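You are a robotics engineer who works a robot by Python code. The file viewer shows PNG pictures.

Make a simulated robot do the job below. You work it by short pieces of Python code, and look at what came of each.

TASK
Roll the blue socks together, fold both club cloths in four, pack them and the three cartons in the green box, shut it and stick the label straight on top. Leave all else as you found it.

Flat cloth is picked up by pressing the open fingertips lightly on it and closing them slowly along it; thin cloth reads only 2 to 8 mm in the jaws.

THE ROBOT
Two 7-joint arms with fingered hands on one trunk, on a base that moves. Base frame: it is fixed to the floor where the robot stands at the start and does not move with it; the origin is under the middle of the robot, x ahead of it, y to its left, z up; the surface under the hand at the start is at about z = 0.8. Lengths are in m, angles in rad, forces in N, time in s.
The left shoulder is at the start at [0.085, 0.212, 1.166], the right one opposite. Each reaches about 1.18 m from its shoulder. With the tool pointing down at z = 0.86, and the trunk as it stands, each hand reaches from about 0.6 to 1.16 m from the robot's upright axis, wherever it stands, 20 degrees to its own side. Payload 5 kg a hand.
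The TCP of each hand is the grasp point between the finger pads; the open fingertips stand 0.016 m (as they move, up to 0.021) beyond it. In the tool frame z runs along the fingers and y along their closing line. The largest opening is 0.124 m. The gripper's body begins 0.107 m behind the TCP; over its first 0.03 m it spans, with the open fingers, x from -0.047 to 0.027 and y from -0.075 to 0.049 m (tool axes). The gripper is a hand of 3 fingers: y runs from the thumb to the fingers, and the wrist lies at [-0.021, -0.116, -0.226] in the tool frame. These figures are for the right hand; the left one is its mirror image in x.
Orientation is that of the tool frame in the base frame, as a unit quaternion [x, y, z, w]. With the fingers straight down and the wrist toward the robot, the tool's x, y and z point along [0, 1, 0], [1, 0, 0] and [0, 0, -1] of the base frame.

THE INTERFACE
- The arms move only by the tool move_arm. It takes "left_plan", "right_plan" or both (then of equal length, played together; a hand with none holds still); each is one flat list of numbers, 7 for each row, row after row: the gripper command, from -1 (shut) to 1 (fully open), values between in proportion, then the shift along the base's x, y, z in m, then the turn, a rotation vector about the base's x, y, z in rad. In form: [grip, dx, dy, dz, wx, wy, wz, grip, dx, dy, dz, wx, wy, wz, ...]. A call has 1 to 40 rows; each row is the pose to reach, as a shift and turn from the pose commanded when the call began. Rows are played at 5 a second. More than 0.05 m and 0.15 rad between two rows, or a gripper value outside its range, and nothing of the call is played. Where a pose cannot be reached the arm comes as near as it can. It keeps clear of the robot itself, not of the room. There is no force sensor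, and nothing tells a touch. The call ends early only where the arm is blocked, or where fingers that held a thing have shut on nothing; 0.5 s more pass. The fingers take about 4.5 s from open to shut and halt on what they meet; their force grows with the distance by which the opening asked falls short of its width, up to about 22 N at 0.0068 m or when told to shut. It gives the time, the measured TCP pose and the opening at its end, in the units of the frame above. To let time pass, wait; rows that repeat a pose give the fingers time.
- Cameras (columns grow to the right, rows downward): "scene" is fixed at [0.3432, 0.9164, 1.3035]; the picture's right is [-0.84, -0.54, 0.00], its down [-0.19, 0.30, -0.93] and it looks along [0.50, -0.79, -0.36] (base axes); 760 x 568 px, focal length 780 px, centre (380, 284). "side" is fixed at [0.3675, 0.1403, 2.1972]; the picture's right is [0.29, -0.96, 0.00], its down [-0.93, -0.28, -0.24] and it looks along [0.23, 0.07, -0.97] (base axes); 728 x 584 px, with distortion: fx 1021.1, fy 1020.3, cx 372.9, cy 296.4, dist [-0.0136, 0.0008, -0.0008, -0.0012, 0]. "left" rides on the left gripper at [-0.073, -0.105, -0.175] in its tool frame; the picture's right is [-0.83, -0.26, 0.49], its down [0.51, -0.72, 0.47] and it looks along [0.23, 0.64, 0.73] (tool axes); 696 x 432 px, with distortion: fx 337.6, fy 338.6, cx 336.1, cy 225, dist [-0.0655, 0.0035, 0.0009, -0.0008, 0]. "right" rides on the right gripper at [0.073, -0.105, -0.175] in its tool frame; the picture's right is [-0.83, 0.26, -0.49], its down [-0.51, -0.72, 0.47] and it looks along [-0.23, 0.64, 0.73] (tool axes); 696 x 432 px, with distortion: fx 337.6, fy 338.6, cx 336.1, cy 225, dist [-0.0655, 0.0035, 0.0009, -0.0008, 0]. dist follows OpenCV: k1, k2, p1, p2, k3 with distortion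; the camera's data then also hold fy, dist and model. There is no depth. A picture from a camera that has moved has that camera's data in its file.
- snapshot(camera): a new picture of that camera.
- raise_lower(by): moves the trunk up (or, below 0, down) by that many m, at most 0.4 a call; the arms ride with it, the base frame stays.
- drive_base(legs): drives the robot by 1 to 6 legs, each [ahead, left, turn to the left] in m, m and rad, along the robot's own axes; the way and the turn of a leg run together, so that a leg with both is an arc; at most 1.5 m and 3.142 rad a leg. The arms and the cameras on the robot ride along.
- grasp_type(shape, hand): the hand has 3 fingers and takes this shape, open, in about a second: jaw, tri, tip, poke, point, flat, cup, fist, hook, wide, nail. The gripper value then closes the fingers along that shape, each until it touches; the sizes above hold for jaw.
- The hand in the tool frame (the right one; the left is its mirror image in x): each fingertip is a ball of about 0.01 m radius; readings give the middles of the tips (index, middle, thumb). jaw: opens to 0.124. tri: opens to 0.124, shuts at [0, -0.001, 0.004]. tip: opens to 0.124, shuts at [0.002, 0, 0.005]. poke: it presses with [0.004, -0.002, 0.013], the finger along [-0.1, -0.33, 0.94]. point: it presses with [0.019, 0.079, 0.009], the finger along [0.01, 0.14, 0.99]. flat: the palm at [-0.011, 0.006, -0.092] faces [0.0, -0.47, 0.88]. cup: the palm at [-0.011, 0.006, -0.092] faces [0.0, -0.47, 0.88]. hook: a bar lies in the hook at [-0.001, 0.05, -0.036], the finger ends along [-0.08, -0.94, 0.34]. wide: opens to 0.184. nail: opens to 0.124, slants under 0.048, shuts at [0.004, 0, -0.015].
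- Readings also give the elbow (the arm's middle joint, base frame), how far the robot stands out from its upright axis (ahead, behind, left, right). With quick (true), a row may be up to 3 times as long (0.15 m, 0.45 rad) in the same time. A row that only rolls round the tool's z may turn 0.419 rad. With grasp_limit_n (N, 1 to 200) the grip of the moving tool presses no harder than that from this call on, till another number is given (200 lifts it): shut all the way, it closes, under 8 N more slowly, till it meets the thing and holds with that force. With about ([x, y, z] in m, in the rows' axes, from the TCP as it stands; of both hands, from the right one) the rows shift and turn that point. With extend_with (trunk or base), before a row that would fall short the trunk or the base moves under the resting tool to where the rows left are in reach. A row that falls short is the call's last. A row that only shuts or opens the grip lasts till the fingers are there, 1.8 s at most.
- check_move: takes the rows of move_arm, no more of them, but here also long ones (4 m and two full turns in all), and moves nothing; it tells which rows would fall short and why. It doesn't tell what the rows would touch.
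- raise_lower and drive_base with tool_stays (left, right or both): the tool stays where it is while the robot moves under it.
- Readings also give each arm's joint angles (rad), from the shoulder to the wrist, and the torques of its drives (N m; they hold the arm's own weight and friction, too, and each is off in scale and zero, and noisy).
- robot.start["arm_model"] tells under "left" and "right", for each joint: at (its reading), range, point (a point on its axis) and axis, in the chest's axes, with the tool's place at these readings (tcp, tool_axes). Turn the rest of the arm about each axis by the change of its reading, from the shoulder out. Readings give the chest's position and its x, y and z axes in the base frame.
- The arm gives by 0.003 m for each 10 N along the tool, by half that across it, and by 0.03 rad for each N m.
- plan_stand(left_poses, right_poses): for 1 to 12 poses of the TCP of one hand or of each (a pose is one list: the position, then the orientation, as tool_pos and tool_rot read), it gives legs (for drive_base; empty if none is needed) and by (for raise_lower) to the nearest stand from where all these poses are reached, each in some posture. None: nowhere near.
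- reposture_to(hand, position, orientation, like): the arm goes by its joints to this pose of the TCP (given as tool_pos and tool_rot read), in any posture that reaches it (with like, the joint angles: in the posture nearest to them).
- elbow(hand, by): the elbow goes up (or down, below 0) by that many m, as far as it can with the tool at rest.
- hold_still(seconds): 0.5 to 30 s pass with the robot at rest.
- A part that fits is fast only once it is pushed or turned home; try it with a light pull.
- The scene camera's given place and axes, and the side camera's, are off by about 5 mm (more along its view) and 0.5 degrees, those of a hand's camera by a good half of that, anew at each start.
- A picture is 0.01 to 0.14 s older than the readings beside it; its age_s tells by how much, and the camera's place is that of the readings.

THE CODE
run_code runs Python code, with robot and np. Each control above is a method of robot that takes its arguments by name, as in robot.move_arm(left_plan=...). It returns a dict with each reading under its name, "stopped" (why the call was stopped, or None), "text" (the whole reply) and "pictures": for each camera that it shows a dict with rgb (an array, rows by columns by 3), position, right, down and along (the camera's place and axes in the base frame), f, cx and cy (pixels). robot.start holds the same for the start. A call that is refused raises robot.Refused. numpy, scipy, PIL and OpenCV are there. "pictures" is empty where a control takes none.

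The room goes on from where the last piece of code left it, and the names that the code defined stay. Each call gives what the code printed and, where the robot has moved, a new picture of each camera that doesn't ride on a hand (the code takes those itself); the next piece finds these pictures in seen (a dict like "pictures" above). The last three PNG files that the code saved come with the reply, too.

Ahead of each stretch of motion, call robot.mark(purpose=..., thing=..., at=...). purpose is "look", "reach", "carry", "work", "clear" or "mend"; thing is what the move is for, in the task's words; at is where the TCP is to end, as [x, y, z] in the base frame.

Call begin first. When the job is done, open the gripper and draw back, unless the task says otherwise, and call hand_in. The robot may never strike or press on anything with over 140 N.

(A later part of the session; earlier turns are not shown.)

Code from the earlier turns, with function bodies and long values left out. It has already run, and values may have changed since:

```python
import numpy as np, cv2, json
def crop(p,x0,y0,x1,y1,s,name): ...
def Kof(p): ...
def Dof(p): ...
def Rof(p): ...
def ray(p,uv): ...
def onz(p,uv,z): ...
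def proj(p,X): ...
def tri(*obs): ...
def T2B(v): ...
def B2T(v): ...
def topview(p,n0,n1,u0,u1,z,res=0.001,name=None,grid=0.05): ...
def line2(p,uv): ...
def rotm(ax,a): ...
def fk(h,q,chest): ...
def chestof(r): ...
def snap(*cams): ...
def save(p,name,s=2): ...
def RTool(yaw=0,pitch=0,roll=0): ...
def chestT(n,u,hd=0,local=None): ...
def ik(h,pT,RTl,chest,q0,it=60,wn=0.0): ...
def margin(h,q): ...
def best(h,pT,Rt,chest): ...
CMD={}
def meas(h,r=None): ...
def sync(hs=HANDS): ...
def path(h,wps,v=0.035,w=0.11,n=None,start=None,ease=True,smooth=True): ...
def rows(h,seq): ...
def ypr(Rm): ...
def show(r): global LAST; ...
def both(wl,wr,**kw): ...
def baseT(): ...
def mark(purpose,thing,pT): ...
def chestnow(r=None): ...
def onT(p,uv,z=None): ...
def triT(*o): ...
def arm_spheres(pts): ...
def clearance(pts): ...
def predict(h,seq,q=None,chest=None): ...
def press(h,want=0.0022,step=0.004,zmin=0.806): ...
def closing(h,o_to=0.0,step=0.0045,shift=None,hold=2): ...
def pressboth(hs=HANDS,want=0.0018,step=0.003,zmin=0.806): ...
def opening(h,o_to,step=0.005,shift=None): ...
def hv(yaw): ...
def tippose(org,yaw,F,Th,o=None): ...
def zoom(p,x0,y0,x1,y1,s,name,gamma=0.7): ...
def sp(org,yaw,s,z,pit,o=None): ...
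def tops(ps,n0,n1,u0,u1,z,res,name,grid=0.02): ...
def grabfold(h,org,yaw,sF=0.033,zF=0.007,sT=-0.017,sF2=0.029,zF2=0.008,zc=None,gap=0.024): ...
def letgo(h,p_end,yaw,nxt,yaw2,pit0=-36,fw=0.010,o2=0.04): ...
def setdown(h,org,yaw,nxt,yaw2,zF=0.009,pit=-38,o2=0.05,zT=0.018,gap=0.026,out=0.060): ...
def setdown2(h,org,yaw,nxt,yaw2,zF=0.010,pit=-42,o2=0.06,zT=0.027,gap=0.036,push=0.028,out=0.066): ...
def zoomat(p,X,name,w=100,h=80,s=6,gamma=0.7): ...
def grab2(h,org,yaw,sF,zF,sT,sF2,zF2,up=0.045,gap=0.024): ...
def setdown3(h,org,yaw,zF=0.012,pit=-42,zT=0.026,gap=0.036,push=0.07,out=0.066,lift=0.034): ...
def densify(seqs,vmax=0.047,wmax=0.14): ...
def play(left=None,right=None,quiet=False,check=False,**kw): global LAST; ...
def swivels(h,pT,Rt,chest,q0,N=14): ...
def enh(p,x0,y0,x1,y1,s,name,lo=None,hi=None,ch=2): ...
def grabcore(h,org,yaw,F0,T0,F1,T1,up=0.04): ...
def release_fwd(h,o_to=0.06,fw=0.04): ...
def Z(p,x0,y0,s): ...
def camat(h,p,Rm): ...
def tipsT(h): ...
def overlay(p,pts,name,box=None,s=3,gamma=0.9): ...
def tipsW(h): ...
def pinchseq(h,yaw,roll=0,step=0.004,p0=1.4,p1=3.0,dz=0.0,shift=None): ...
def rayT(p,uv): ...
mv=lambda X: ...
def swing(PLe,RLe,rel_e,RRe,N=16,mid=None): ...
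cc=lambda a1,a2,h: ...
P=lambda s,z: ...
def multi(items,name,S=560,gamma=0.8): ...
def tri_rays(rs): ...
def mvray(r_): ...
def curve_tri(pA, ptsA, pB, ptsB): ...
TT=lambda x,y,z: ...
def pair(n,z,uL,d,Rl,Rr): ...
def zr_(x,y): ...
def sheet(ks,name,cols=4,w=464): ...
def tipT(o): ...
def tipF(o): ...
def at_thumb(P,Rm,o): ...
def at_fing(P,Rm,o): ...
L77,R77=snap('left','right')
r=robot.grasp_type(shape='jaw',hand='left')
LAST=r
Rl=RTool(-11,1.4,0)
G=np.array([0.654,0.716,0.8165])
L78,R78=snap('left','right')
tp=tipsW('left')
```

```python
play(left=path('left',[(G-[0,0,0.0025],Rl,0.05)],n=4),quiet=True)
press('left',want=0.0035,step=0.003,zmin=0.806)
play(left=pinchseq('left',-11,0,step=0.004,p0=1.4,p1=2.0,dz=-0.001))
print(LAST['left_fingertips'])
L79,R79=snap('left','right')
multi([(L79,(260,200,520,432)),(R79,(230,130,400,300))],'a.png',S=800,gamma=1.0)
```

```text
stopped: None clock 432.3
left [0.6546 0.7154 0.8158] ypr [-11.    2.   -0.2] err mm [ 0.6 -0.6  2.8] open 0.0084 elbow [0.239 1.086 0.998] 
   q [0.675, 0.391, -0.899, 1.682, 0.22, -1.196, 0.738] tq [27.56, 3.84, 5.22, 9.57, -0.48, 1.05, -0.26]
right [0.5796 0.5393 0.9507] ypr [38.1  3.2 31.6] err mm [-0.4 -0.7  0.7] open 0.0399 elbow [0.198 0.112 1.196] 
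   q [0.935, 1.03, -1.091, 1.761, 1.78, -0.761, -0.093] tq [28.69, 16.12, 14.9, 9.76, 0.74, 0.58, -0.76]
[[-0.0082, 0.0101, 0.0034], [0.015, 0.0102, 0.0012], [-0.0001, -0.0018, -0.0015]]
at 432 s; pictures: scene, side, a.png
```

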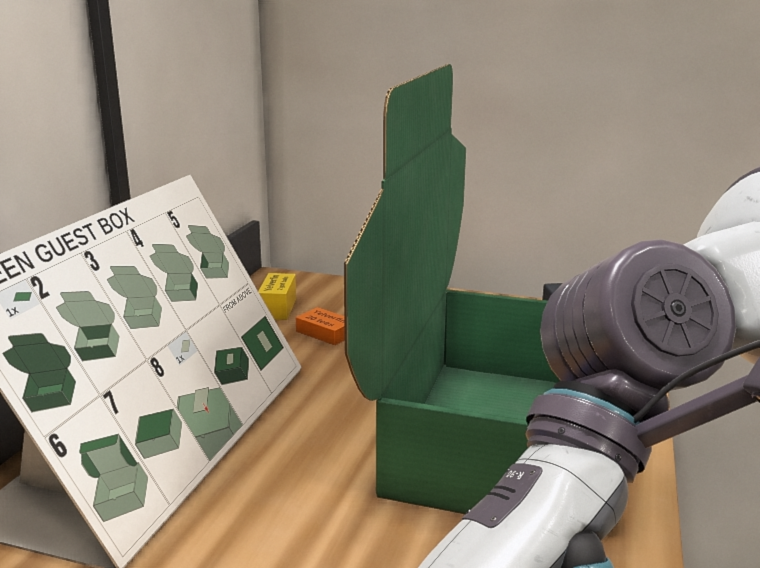

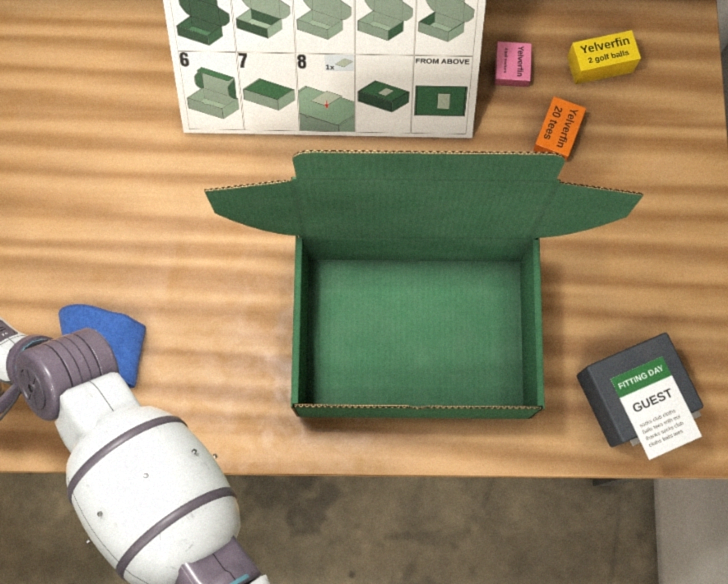

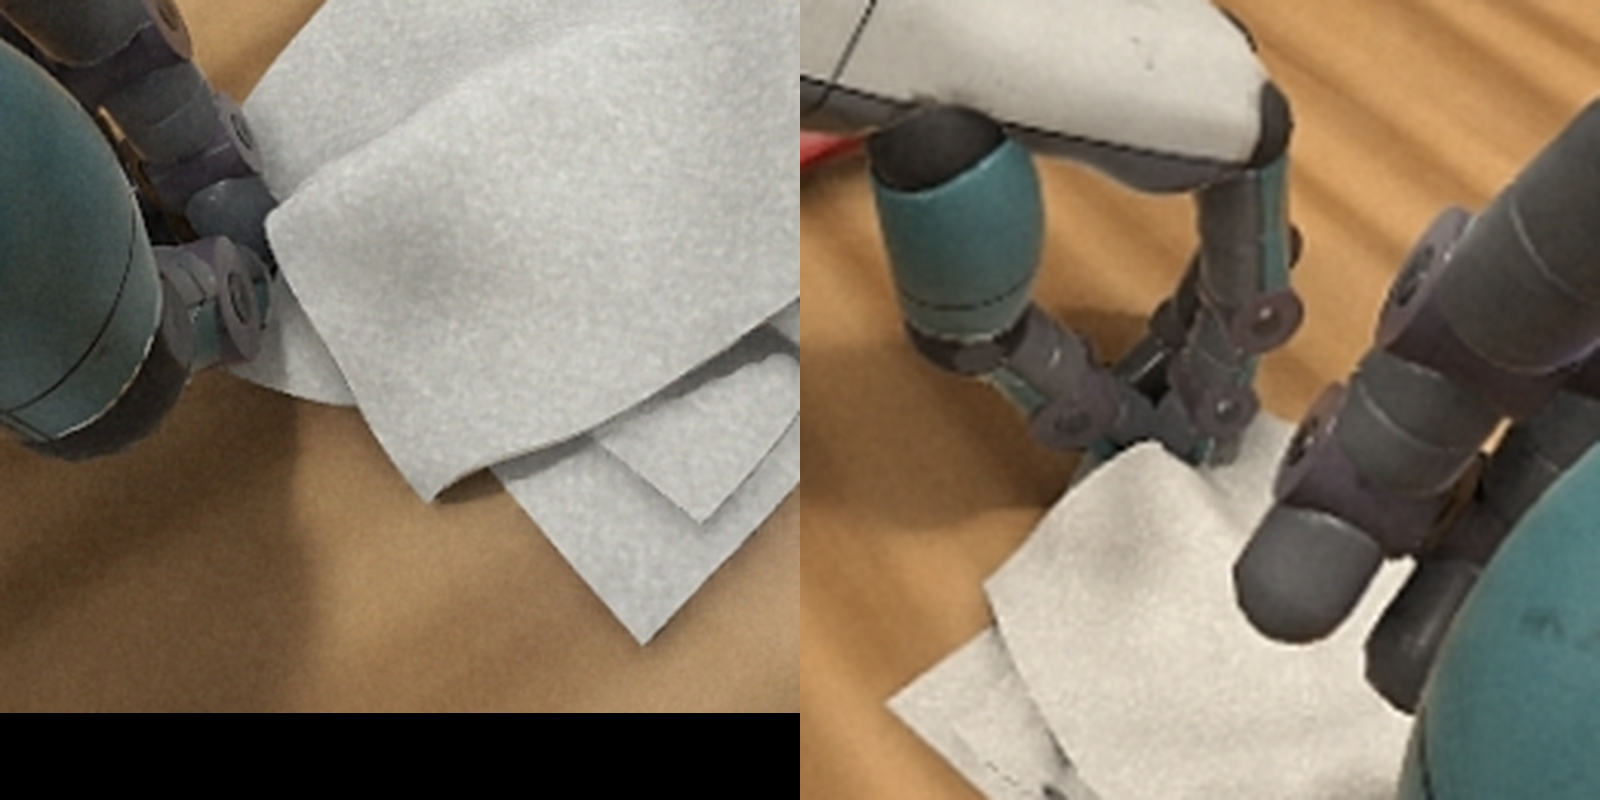

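```python
r=play(left=path('left',[((0.654,0.717,0.848),None,None)],n=5))
print(LAST['left_fingertips'])
L80,R80=snap('left','right')
multi([(L80,(260,200,520,432)),(R80,(230,130,400,300))],'a.png',S=800,gamma=1.0)
```

```text
STOP clock: 433.8
left_tool_pos: [0.4283, 0.8711, 0.8481]
left_tool_rot: [0.674, 0.739, 0.011, 0.012]
left_opening: 0.0
left_shape: jaw
left_fingertips: [[-0.0075, 0.0072, 0.005], [0.0161, 0.0058, 0.0041], [0.0002, -0.0062, 0.0027]]
left_joint angles: [0.705, 0.405, -0.895, 1.733, 0.251, -1.257, 0.738]
left_joint torques: [32.74, 2.63, 5.89, 11.03, -0.81, 1.72, -0.15]
left_elbow: [-0.0659, 1.117, 1.007]
right_tool_pos: [0.4062, 0.68, 0.9507]
right_tool_rot: [0.302, 0.913, 0.109, -0.251]
right_opening: 0.0399
right_shape: jaw
right_fingertips: [[0.0082, 0.0286, 0.0048], [-0.016, 0.03, 0.0051], [0.0002, -0.03, 0.0033]]
right_joint angles: [0.935, 1.03, -1.091, 1.761, 1.78, -0.761, -0.093]
right_joint torques: [29.98, 16.84, 14.79, 10.3, 0.68, 0.45, -0.68]
right_elbow: [0.1592, 0.163, 1.196]
left joints allow a turn about the tool's z of: [3.665, -1.92]
trunk travel left (down, up): [-0.559, 0.004]
robot x, y, heading: [-0.221, 0.6781, 0.285]
stands out: [0.74, 0.26, 0.47, 0.7]
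chest position: [-0.2306, 0.6792, 1.3781]
chest axes: [[0.9504, 0.2796, -0.1362], [-0.2822, 0.9593, 0.0], [0.1306, 0.0385, 0.9907]]
stopped in row 5 (left hand): the held thing left the tool; the commanded pose is now the measured one
stopped: stopped in row 5 (left hand): the held thing left the tool; the commanded pose is now the measured one clock 433.8
left [0.6546 0.7167 0.8481] ypr [-11.    1.9  -0.2] err mm [ 0.6 -0.3  0.1] open 0.0 elbow [0.249 1.091 1.007] 
   q [0.705, 0.405, -0.895, 1.733, 0.251, -1.257, 0.738] tq [32.74, 2.63, 5.89, 11.03, -0.81, 1.72, -0.15]
right [0.58   0.5394 0.9507] ypr [38.1  3.2 31.6] err mm [ 0.  -0.6  0.7] open 0.0399 elbow [0.198 0.112 1.196] 
   q [0.935, 1.03, -1.091, 1.761, 1.78, -0.761, -0.093] tq [29.98, 16.84, 14.79, 10.3, 0.68, 0.45, -0.68]
[[-0.0075, 0.0072, 0.005], [0.0161, 0.0058, 0.0041], [0.0002, -0.0062, 0.0027]]
at 434 s; pictures: scene, side, a.png
```

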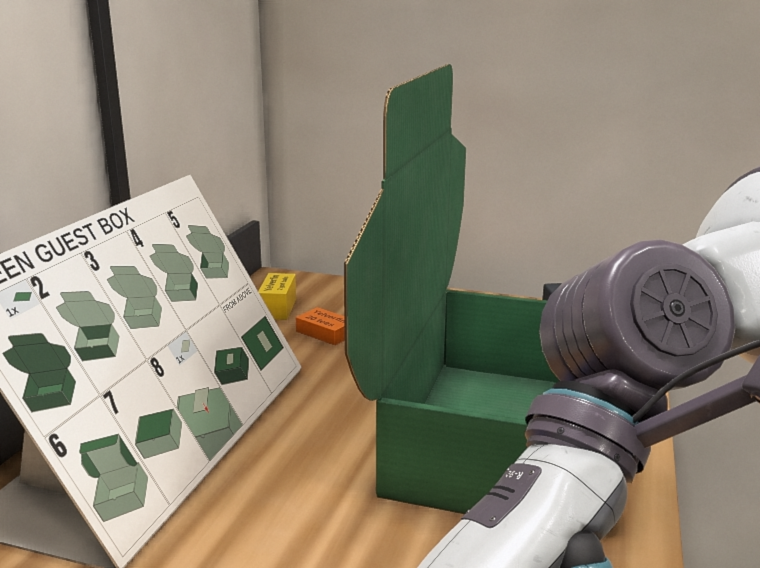

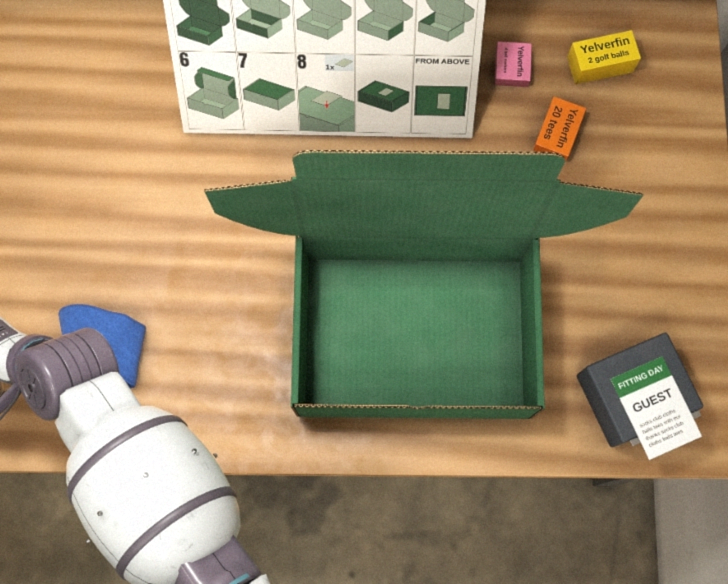

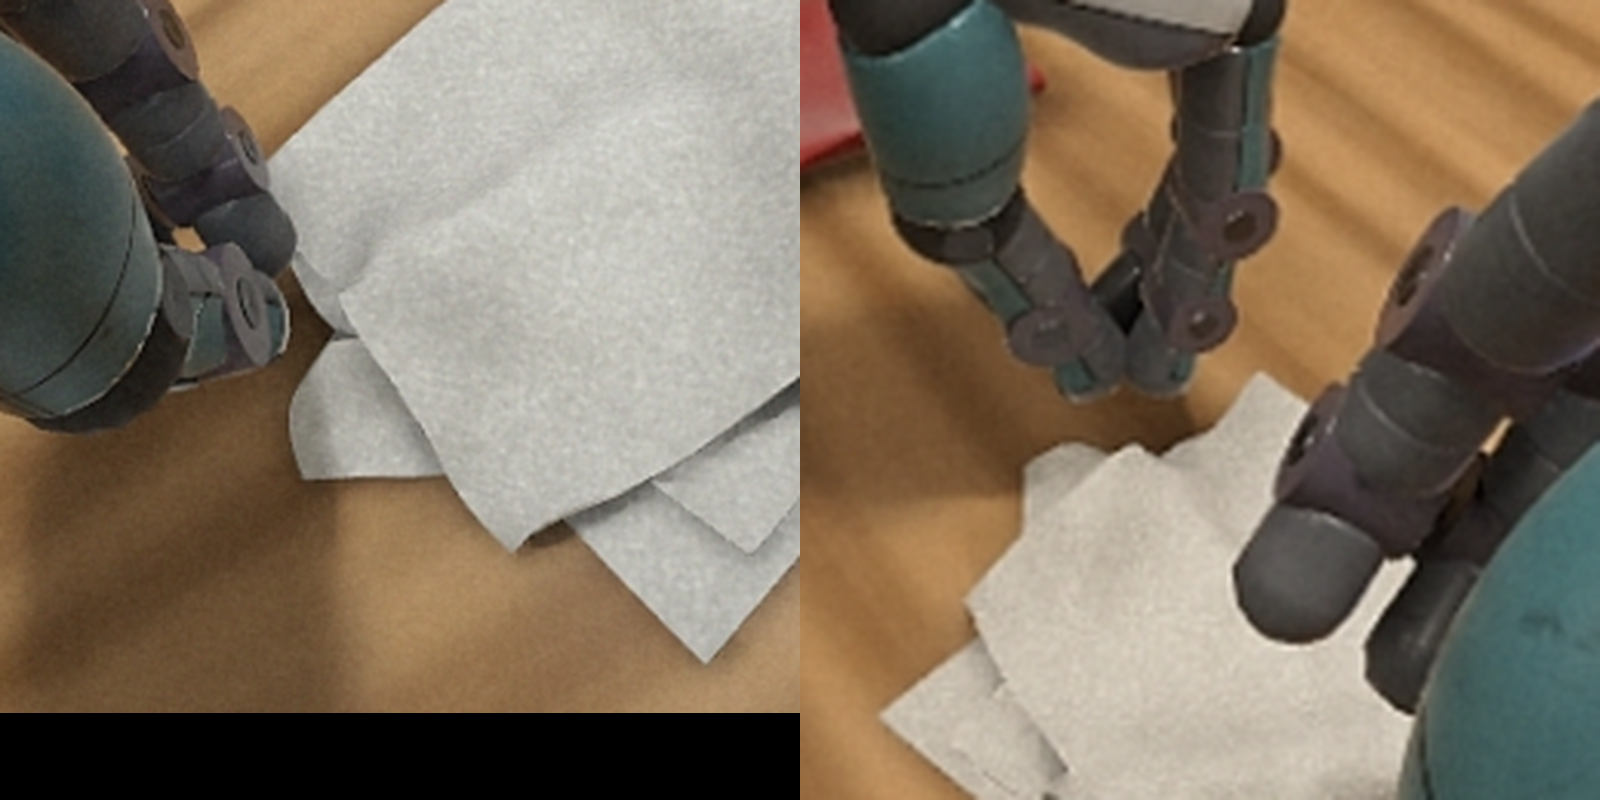

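```python
sync(['left']);CMD['left'][2]=0.0
a=Z(L80,260,200,800/260);b0=Z(R80,230,130,800/170);b=lambda x,y:b0(x-800,y)
print('peak',triT(a(340,294),b(1140,446)))
print('T',triT(a(514,552),b(967,602)))
print('loop',triT(a(272,162),b(1260,372)))
print('B',triT(a(706,662),b(881,715)))
print('D',triT(a(302,479),b(1024,470)),onT(*a(302,479),0.805))
print('arch',triT(a(290,405),b(1060,446)))
for i,(x,y) in enumerate([(440,475),(410,405),(375,350)]):
    o,d=rayT(*a(x,y));pts=[o+d*(z-o[2])/d[2] for z in (0.805,0.815,0.825,0.835)]
    print(np.round(pts,3).tolist(),[np.round((np.array(proj(R80,T2B(P)))-[230,130])*800/170+[800,0]).tolist() for P in pts])
```

```text
peak (array([0.6473, 0.7   , 0.8395]), [0.0035, 0.0035])
T (array([0.5929, 0.7012, 0.8185]), [0.0024, 0.0024])
loop (array([0.6837, 0.697 , 0.8443]), [0.0051, 0.0051])
B (array([0.5601, 0.684 , 0.8188]), [0.0013, 0.0013])
D (array([0.6288, 0.731 , 0.819 ]), [0.0022, 0.0022]) [0.6329 0.7349 0.805 ]
arch (array([0.637 , 0.7223, 0.8306]), [0.0015, 0.0015])
[[0.615, 0.708, 0.805], [0.611, 0.706, 0.815], [0.608, 0.704, 0.825], [0.604, 0.702, 0.835]] [[1026.0, 582.0], [1012.0, 569.0], [998.0, 556.0], [983.0, 541.0]]
[[0.632, 0.705, 0.805], [0.627, 0.703, 0.815], [0.622, 0.702, 0.825], [0.618, 0.7, 0.835]] [[1082.0, 559.0], [1067.0, 547.0], [1051.0, 534.0], [1035.0, 520.0]]
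[[0.647, 0.705, 0.805], [0.642, 0.704, 0.815], [0.636, 0.702, 0.825], [0.631, 0.7, 0.835]] [[1129.0, 532.0], [1114.0, 520.0], [1097.0, 508.0], [1080.0, 496.0]]
at 434 s; pictures: none, as the robot has not moved
```

```python
Rs=RTool(-88,25,0)
pre=at_thumb((0.652,0.762,0.832),Rs,0.04)
sl=path('left',[((0.655,0.735,0.872),RTool(-40,10,0),0.04),pre],v=0.02,w=0.15)
predict('left',sl);print(len(sl),pre[0])
mark('mend','white club cloth',pre[0])
play(left=sl)
L81,R81=snap('left','right')
print(np.round(tipsW('left'),4))
multi([(L81,(280,160,540,400)),(R81,(230,130,400,300))],'a.png',S=800,gamma=1.0)
```

```text
left q [ 0.88  0.55 -0.99  1.31  1.96 -0.97 -1.36] elbow [0.289 1.154 1.078] err 0.0002 margin 0.74 {}
12 [0.6529 0.735  0.849 ]
stopped: None clock 436.8
left [0.6525 0.7345 0.8494] ypr [-88.   25.3   0.2] err mm [-0.4 -0.4  0.4] open 0.0384 elbow [0.284 1.15  1.071] 
   q [0.857, 0.539, -0.951, 1.307, 1.927, -0.99, -1.361] tq [37.11, 6.6, 8.46, 8.41, 1.84, 0.95, -0.15]
right [0.5801 0.5394 0.9509] ypr [38.1  3.2 31.6] err mm [ 0.1 -0.6  0.9] open 0.0399 elbow [0.198 0.112 1.196] 
   q [0.934, 1.028, -1.091, 1.759, 1.782, -0.761, -0.094] tq [29.02, 15.75, 14.55, 9.64, 0.77, 0.54, -0.73]
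[[0.6457 0.7051 0.8575]
 [0.6689 0.7056 0.858 ]
 [0.6515 0.7615 0.8326]]
at 437 s; pictures: scene, side, a.png
```

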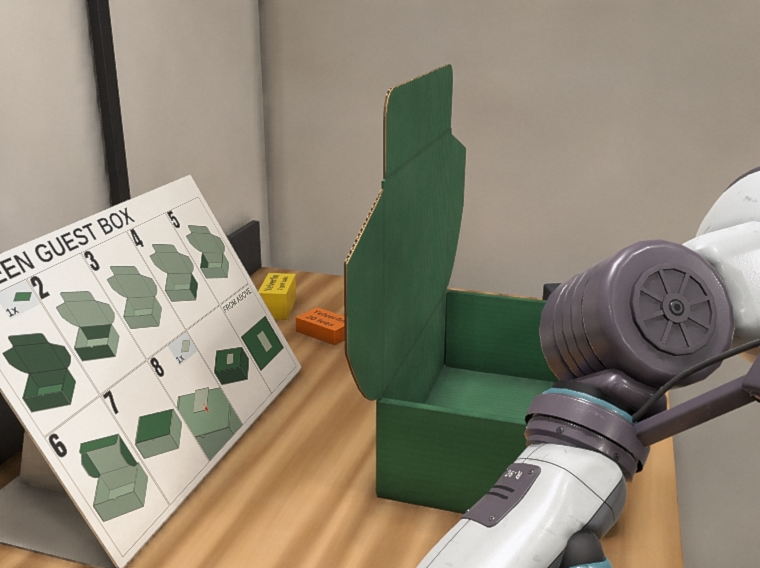

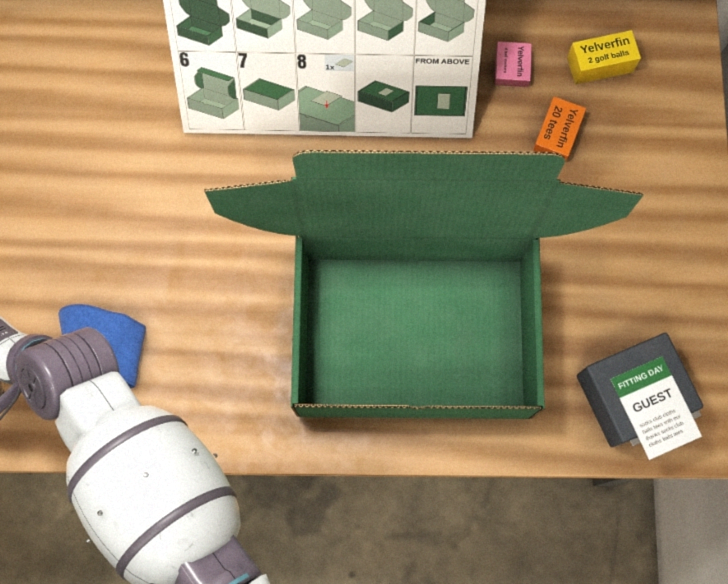

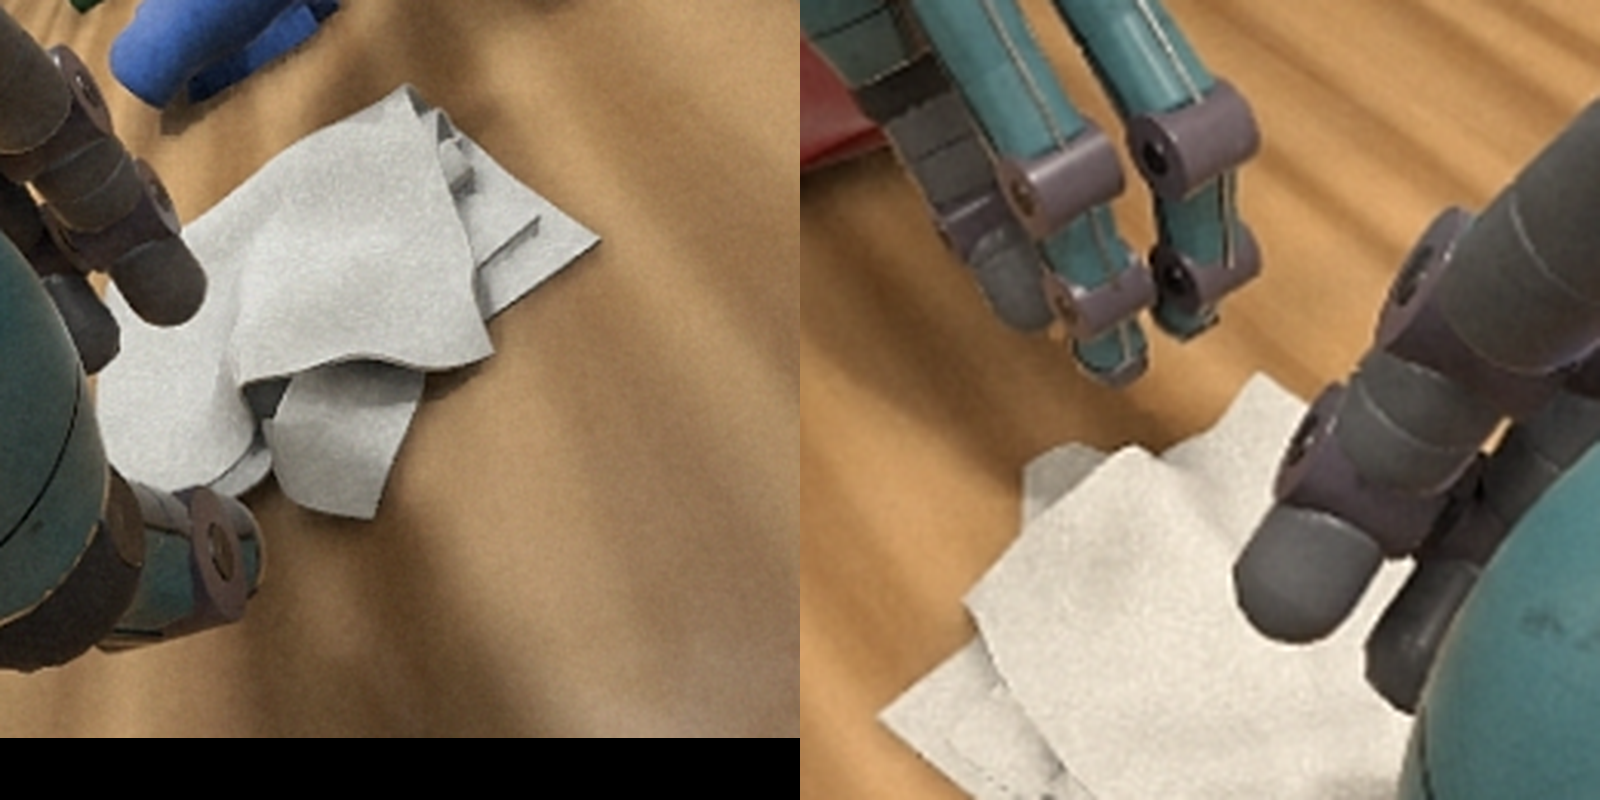

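```python
c=Z(L81,280,160,800/260)
for nm,pa,pc in [('peak',(340,294),(243,384)),('T',(514,552),(493,353)),('B',(706,662),(601,238)),('C3',(750,553),(540,216)),('D',(302,479),(375,519))]:
    print(nm,triT(a(*pa),c(*pc)))
zoom(L81,335,250,455,345,9,'a.png',1.1)
```

```text
peak (array([0.6494, 0.7016, 0.8252]), [0.0023, 0.0023])
T (array([0.5941, 0.7041, 0.8007]), [0.0014, 0.0014])
B (array([0.5593, 0.6858, 0.8018]), [0.0018, 0.0018])
C3 (array([0.5687, 0.6678, 0.8037]), [0.0018, 0.0018])
D (array([0.6324, 0.736 , 0.8012]), [0.0021, 0.0021])
at 437 s; pictures: a.png
```

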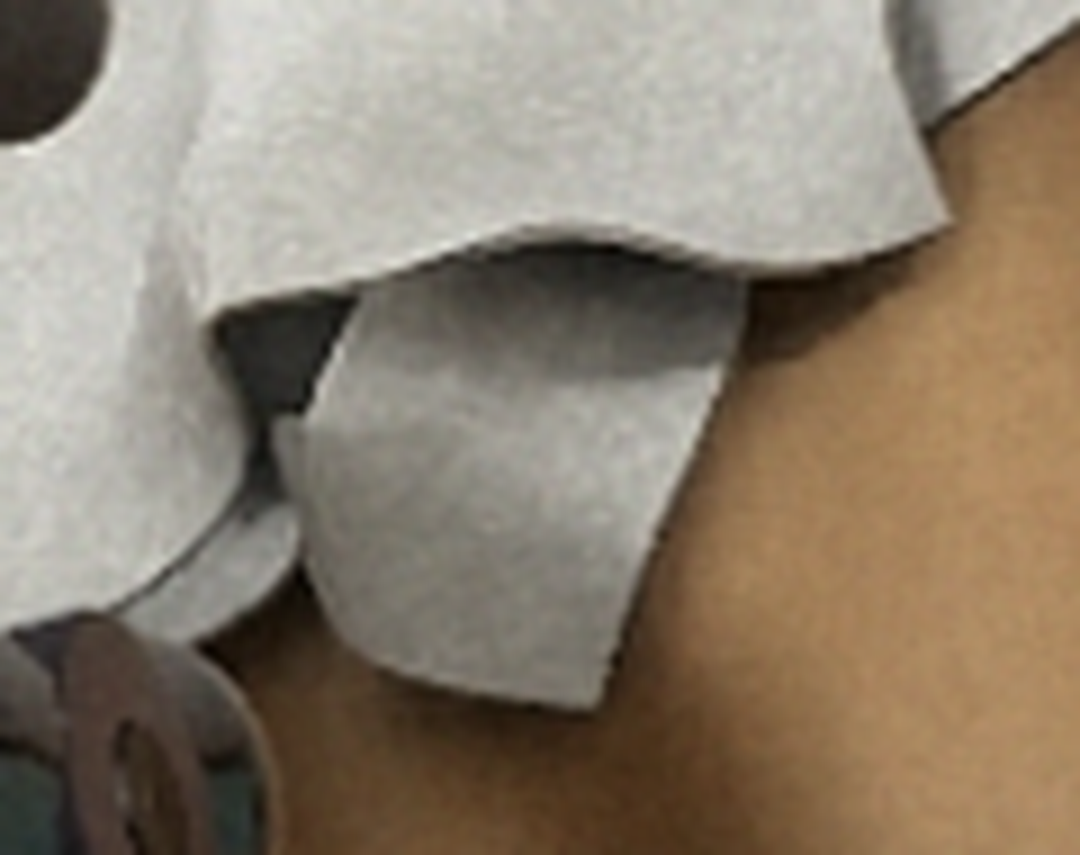

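```python
z9=Z(L81,335,250,9)
hemA=[(948,222),(870,255),(790,272),(720,262),(650,240),(575,230),(500,242),(420,270),(330,295),(210,322)]
zoom(L80,350,280,450,390,9,'a.png',1.1)
hemB=[(514,552),(490,530),(465,505),(445,470),(425,430),(400,385),(370,340),(340,294)]
for X,e,q in curve_tri(z9,hemA,a,hemB): print(np.round(X,4),round(e,4),np.round(q))
```

```text
[0.594  0.7041 0.8008] 0.0014 [514. 552.]
[0.5993 0.705  0.8017] 0.0 [498. 538.]
[0.6053 0.7062 0.8048] 0.0 [472. 512.]
[0.6096 0.7058 0.8086] 0.0 [456. 489.]
[0.6134 0.7048 0.8129] 0.0001 [443. 466.]
[0.6183 0.7036 0.8163] 0.0 [429. 438.]
[0.6241 0.7028 0.8181] 0.0 [414. 410.]
[0.6311 0.7023 0.819 ] 0.0 [397. 380.]
[0.6384 0.7022 0.8208] 0.0001 [377. 351.]
[0.6483 0.7019 0.8238] 0.0 [350. 310.]
at 437 s; pictures: a.png
```

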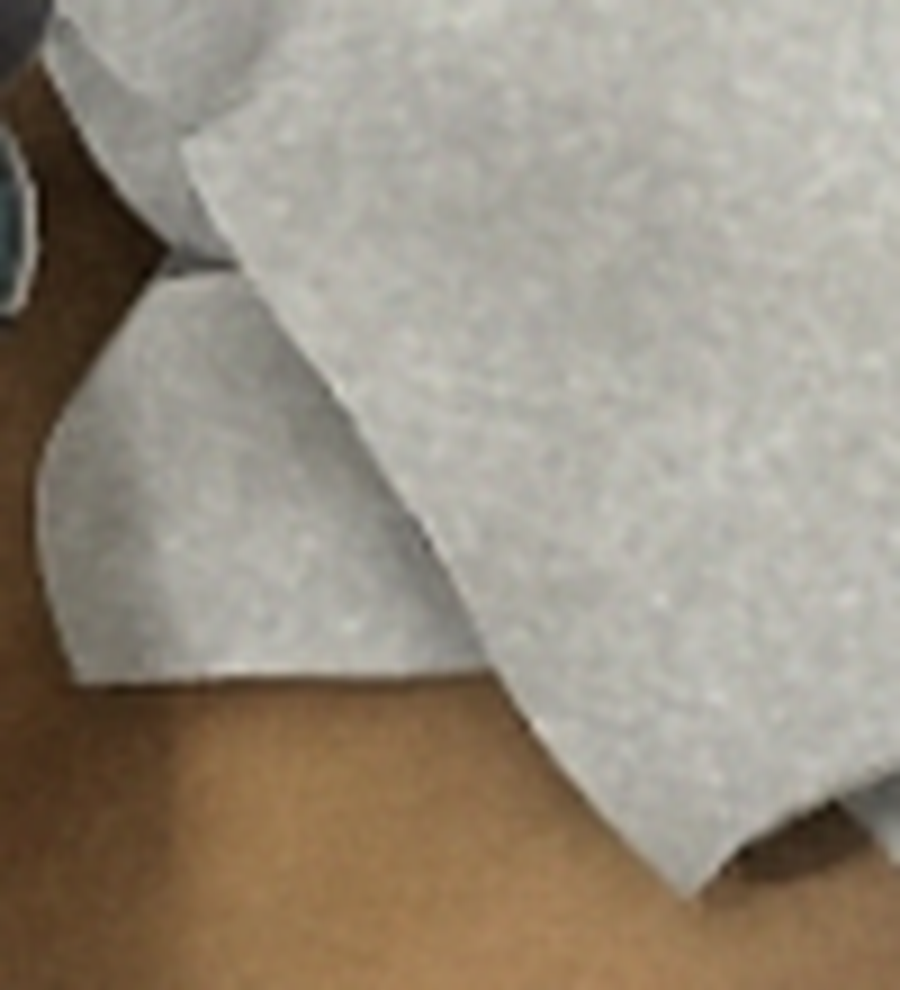

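```python
Rs=RTool(-85,22,0)
W=[at_thumb(P,Rs,0.04) for P in [(0.628,0.738,0.820),(0.628,0.718,0.8138),(0.630,0.707,0.8138),(0.631,0.697,0.817),(0.632,0.688,0.820)]]
mark('mend','white club cloth',W[-1][0])
play(left=path('left',W,v=0.009))
L82,R82=snap('left','right')
print(np.round(tipsW('left'),4))
multi([(L82,(280,160,540,400)),(R82,(230,130,400,300))],'a.png',S=800,gamma=1.0)
```

```text
stopped: None clock 439.6
left [0.6346 0.6594 0.8355] ypr [-85.   21.9  -0. ] err mm [ 0.2 -0.9 -0.1] open 0.0384 elbow [0.295 1.123 1.063] 
   q [0.871, 0.482, -1.045, 1.382, 1.763, -0.843, -1.155] tq [36.54, 5.15, 8.2, 8.55, 1.55, 1.23, -0.02]
right [0.5801 0.5393 0.9507] ypr [38.1  3.2 31.6] err mm [ 0.1 -0.7  0.7] open 0.0399 elbow [0.198 0.112 1.196] 
   q [0.934, 1.028, -1.091, 1.761, 1.78, -0.761, -0.093] tq [28.97, 16.18, 14.82, 9.8, 0.79, 0.59, -0.74]
[[0.6294 0.6291 0.8419]
 [0.6526 0.6309 0.8423]
 [0.6321 0.6872 0.8203]]
at 440 s; pictures: scene, side, a.png
```

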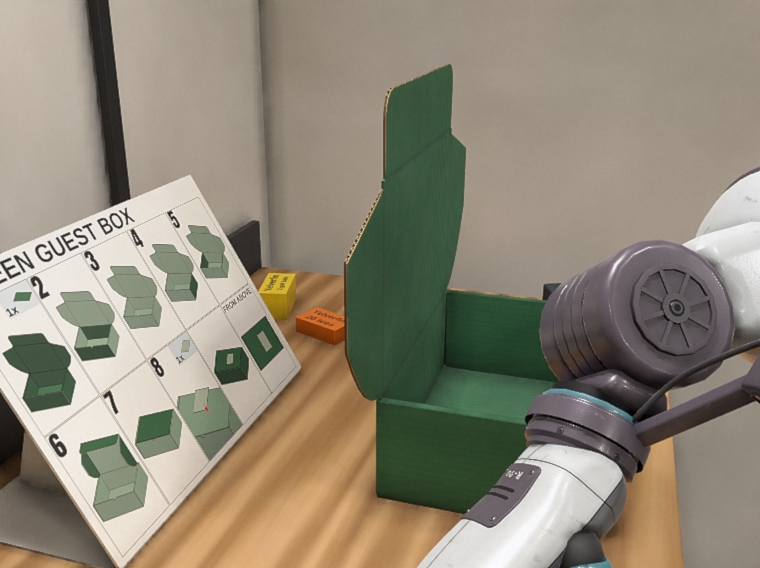

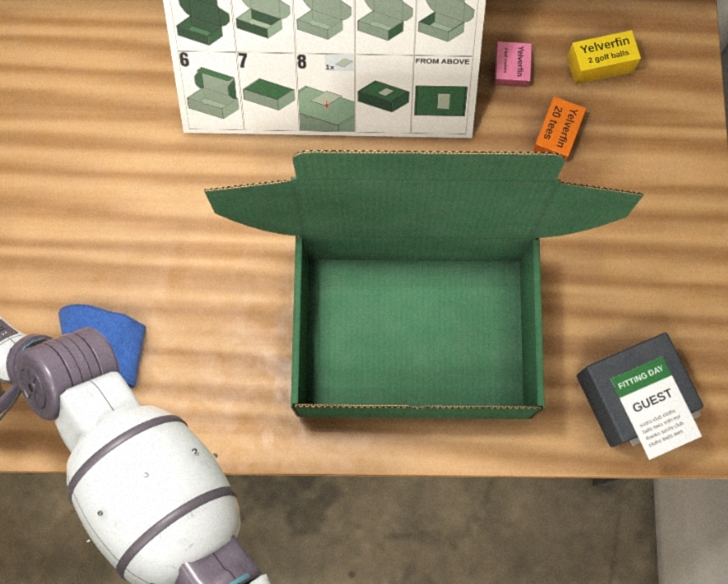

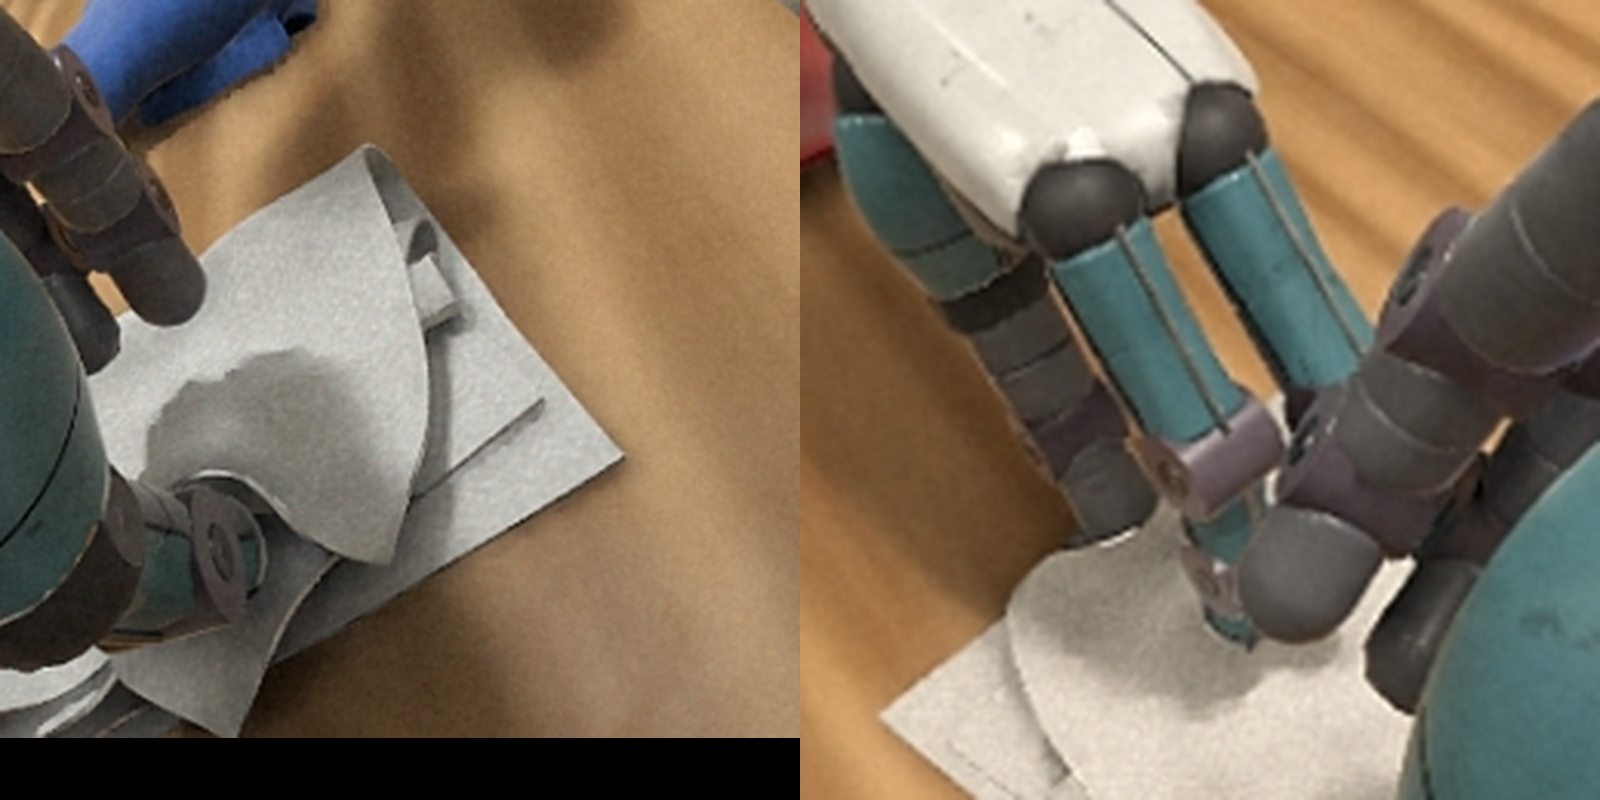

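```python
th=np.array([0.632,0.688,0.820])
seq=[at_thumb(th,RTool(-85-13*f,22-25*f,0),0.04) for f in (0.25,0.5,0.75,1.0)]
Rc=seq[-1][1];F=seq[-1][0]+Rc@np.array([0,0.0305,0.005])
print(F)
def at_f(F,Rm,o): return (np.array(F,float)-Rm@np.array([0,o/2+0.0105,0.005]),Rm,o)
play(left=seq,quiet=True)
print(meas('left')[0]-CMD['left'][0],np.round(tipsW('left'),4))
L83=snap('left')
cl=[at_f(F,Rc,o) for o in (0.035,0.030,0.025,0.020,0.015,0.010)]
cl+=[(at_f(F,Rc,0.004)[0],Rc,0.0)]*2
play(left=cl)
print(LAST['left_fingertips'])
L84,R84=snap('left','right')
multi([(L83,(280,160,540,400)),(L84,(280,160,540,400)),(R84,(230,130,400,300))],'a.png',S=620,gamma=1.0)
```

```text
[0.6234 0.6265 0.8157]
[ 0.0001 -0.0007  0.0003] [[0.6159 0.6275 0.8158]
 [0.6388 0.6239 0.8161]
 [0.6321 0.6872 0.8207]]
stopped: None clock 443.1
left [0.6252 0.6385 0.8215] ypr [-98.   -3.1   0.2] err mm [ 0.1 -0.1  0.1] open 0.009 elbow [0.37  1.066 1.12 ] 
   q [1.096, 0.361, -1.302, 1.326, 1.484, -1.07, -0.942] tq [39.87, 1.42, 8.98, 7.19, 1.23, 1.24, -0.22]
right [0.58   0.5395 0.9508] ypr [38.1  3.2 31.6] err mm [ 0.  -0.5  0.8] open 0.0399 elbow [0.198 0.112 1.196] 
   q [0.934, 1.028, -1.091, 1.761, 1.78, -0.761, -0.093] tq [29.18, 16.52, 14.09, 9.52, 0.79, 0.48, -0.73]
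[[-0.0085, 0.0126, 0.0043], [0.0146, 0.0096, 0.0016], [-0.0011, -0.0043, 0.0002]]
at 443 s; pictures: scene, side, a.png
```

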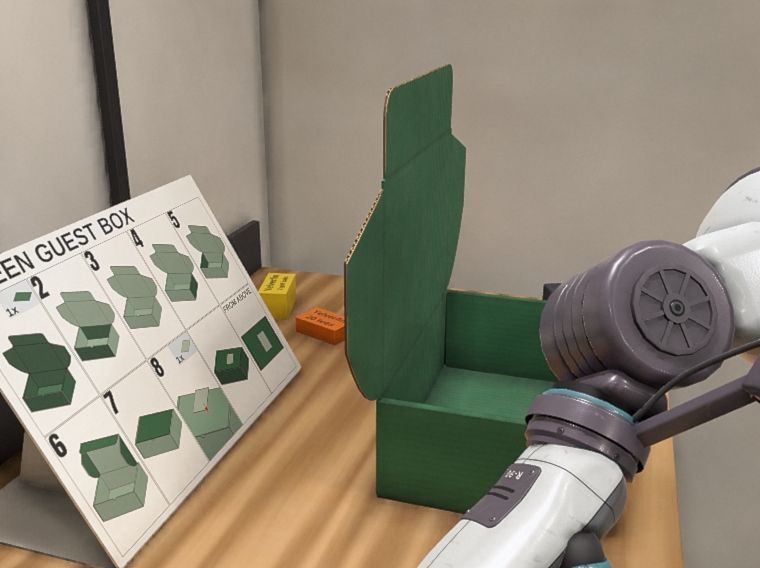

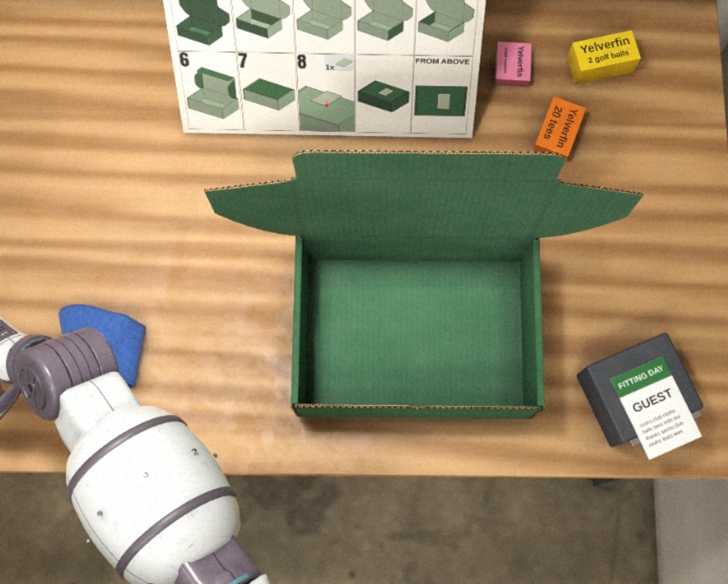

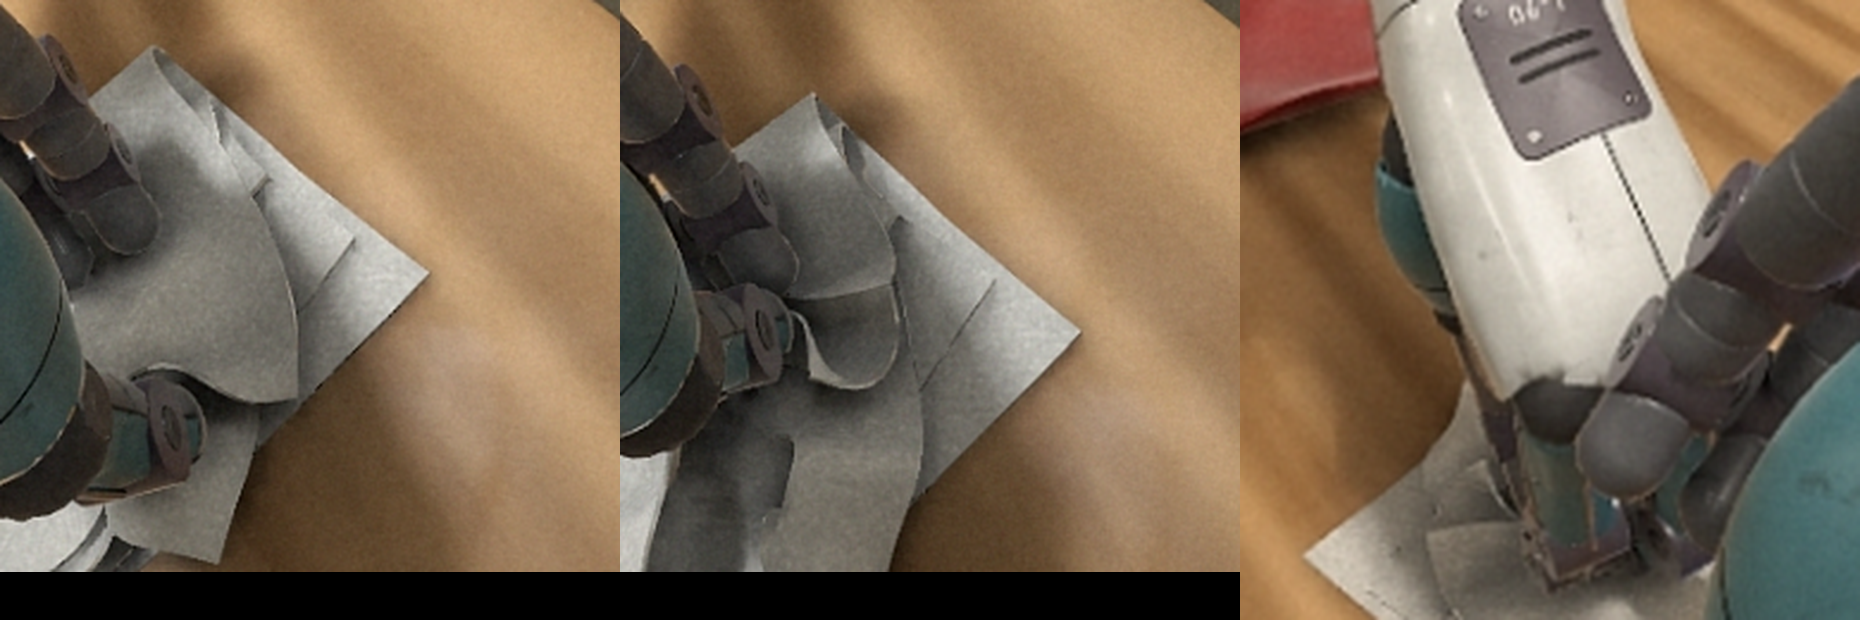

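```python
mark('mend','white club cloth',(0.63,0.68,0.92))
r=play(left=path('left',[((0.626,0.640,0.845),None,None),((0.63,0.675,0.92),RTool(-85,3,0),None)],v=0.016))
print(LAST['left_fingertips'])
L85,R85=snap('left','right')
save(L85,'a.png',1.6);save(R85,'b.png',1.6)
```

```text
stopped: None clock 445.3
left [0.6295 0.6744 0.9204] ypr [-85.    3.2  -0.1] err mm [-0.5 -0.6  0.4] open 0.0015 elbow [0.351 1.139 1.145] 
   q [1.112, 0.524, -1.208, 1.559, 1.477, -1.016, -0.668] tq [38.65, 3.68, 9.67, 5.7, 1.16, 1.61, -0.22]
right [0.5799 0.5395 0.9506] ypr [38.1  3.2 31.6] err mm [-0.1 -0.5  0.6] open 0.0399 elbow [0.198 0.112 1.196] 
   q [0.934, 1.028, -1.091, 1.761, 1.78, -0.761, -0.093] tq [30.56, 16.61, 14.57, 10.14, 0.63, 0.52, -0.69]
[[-0.0098, 0.0095, 0.0052], [0.0163, 0.0081, 0.0026], [-0.001, -0.0052, 0.0027]]
at 446 s; pictures: scene, side, a.png, b.png
```

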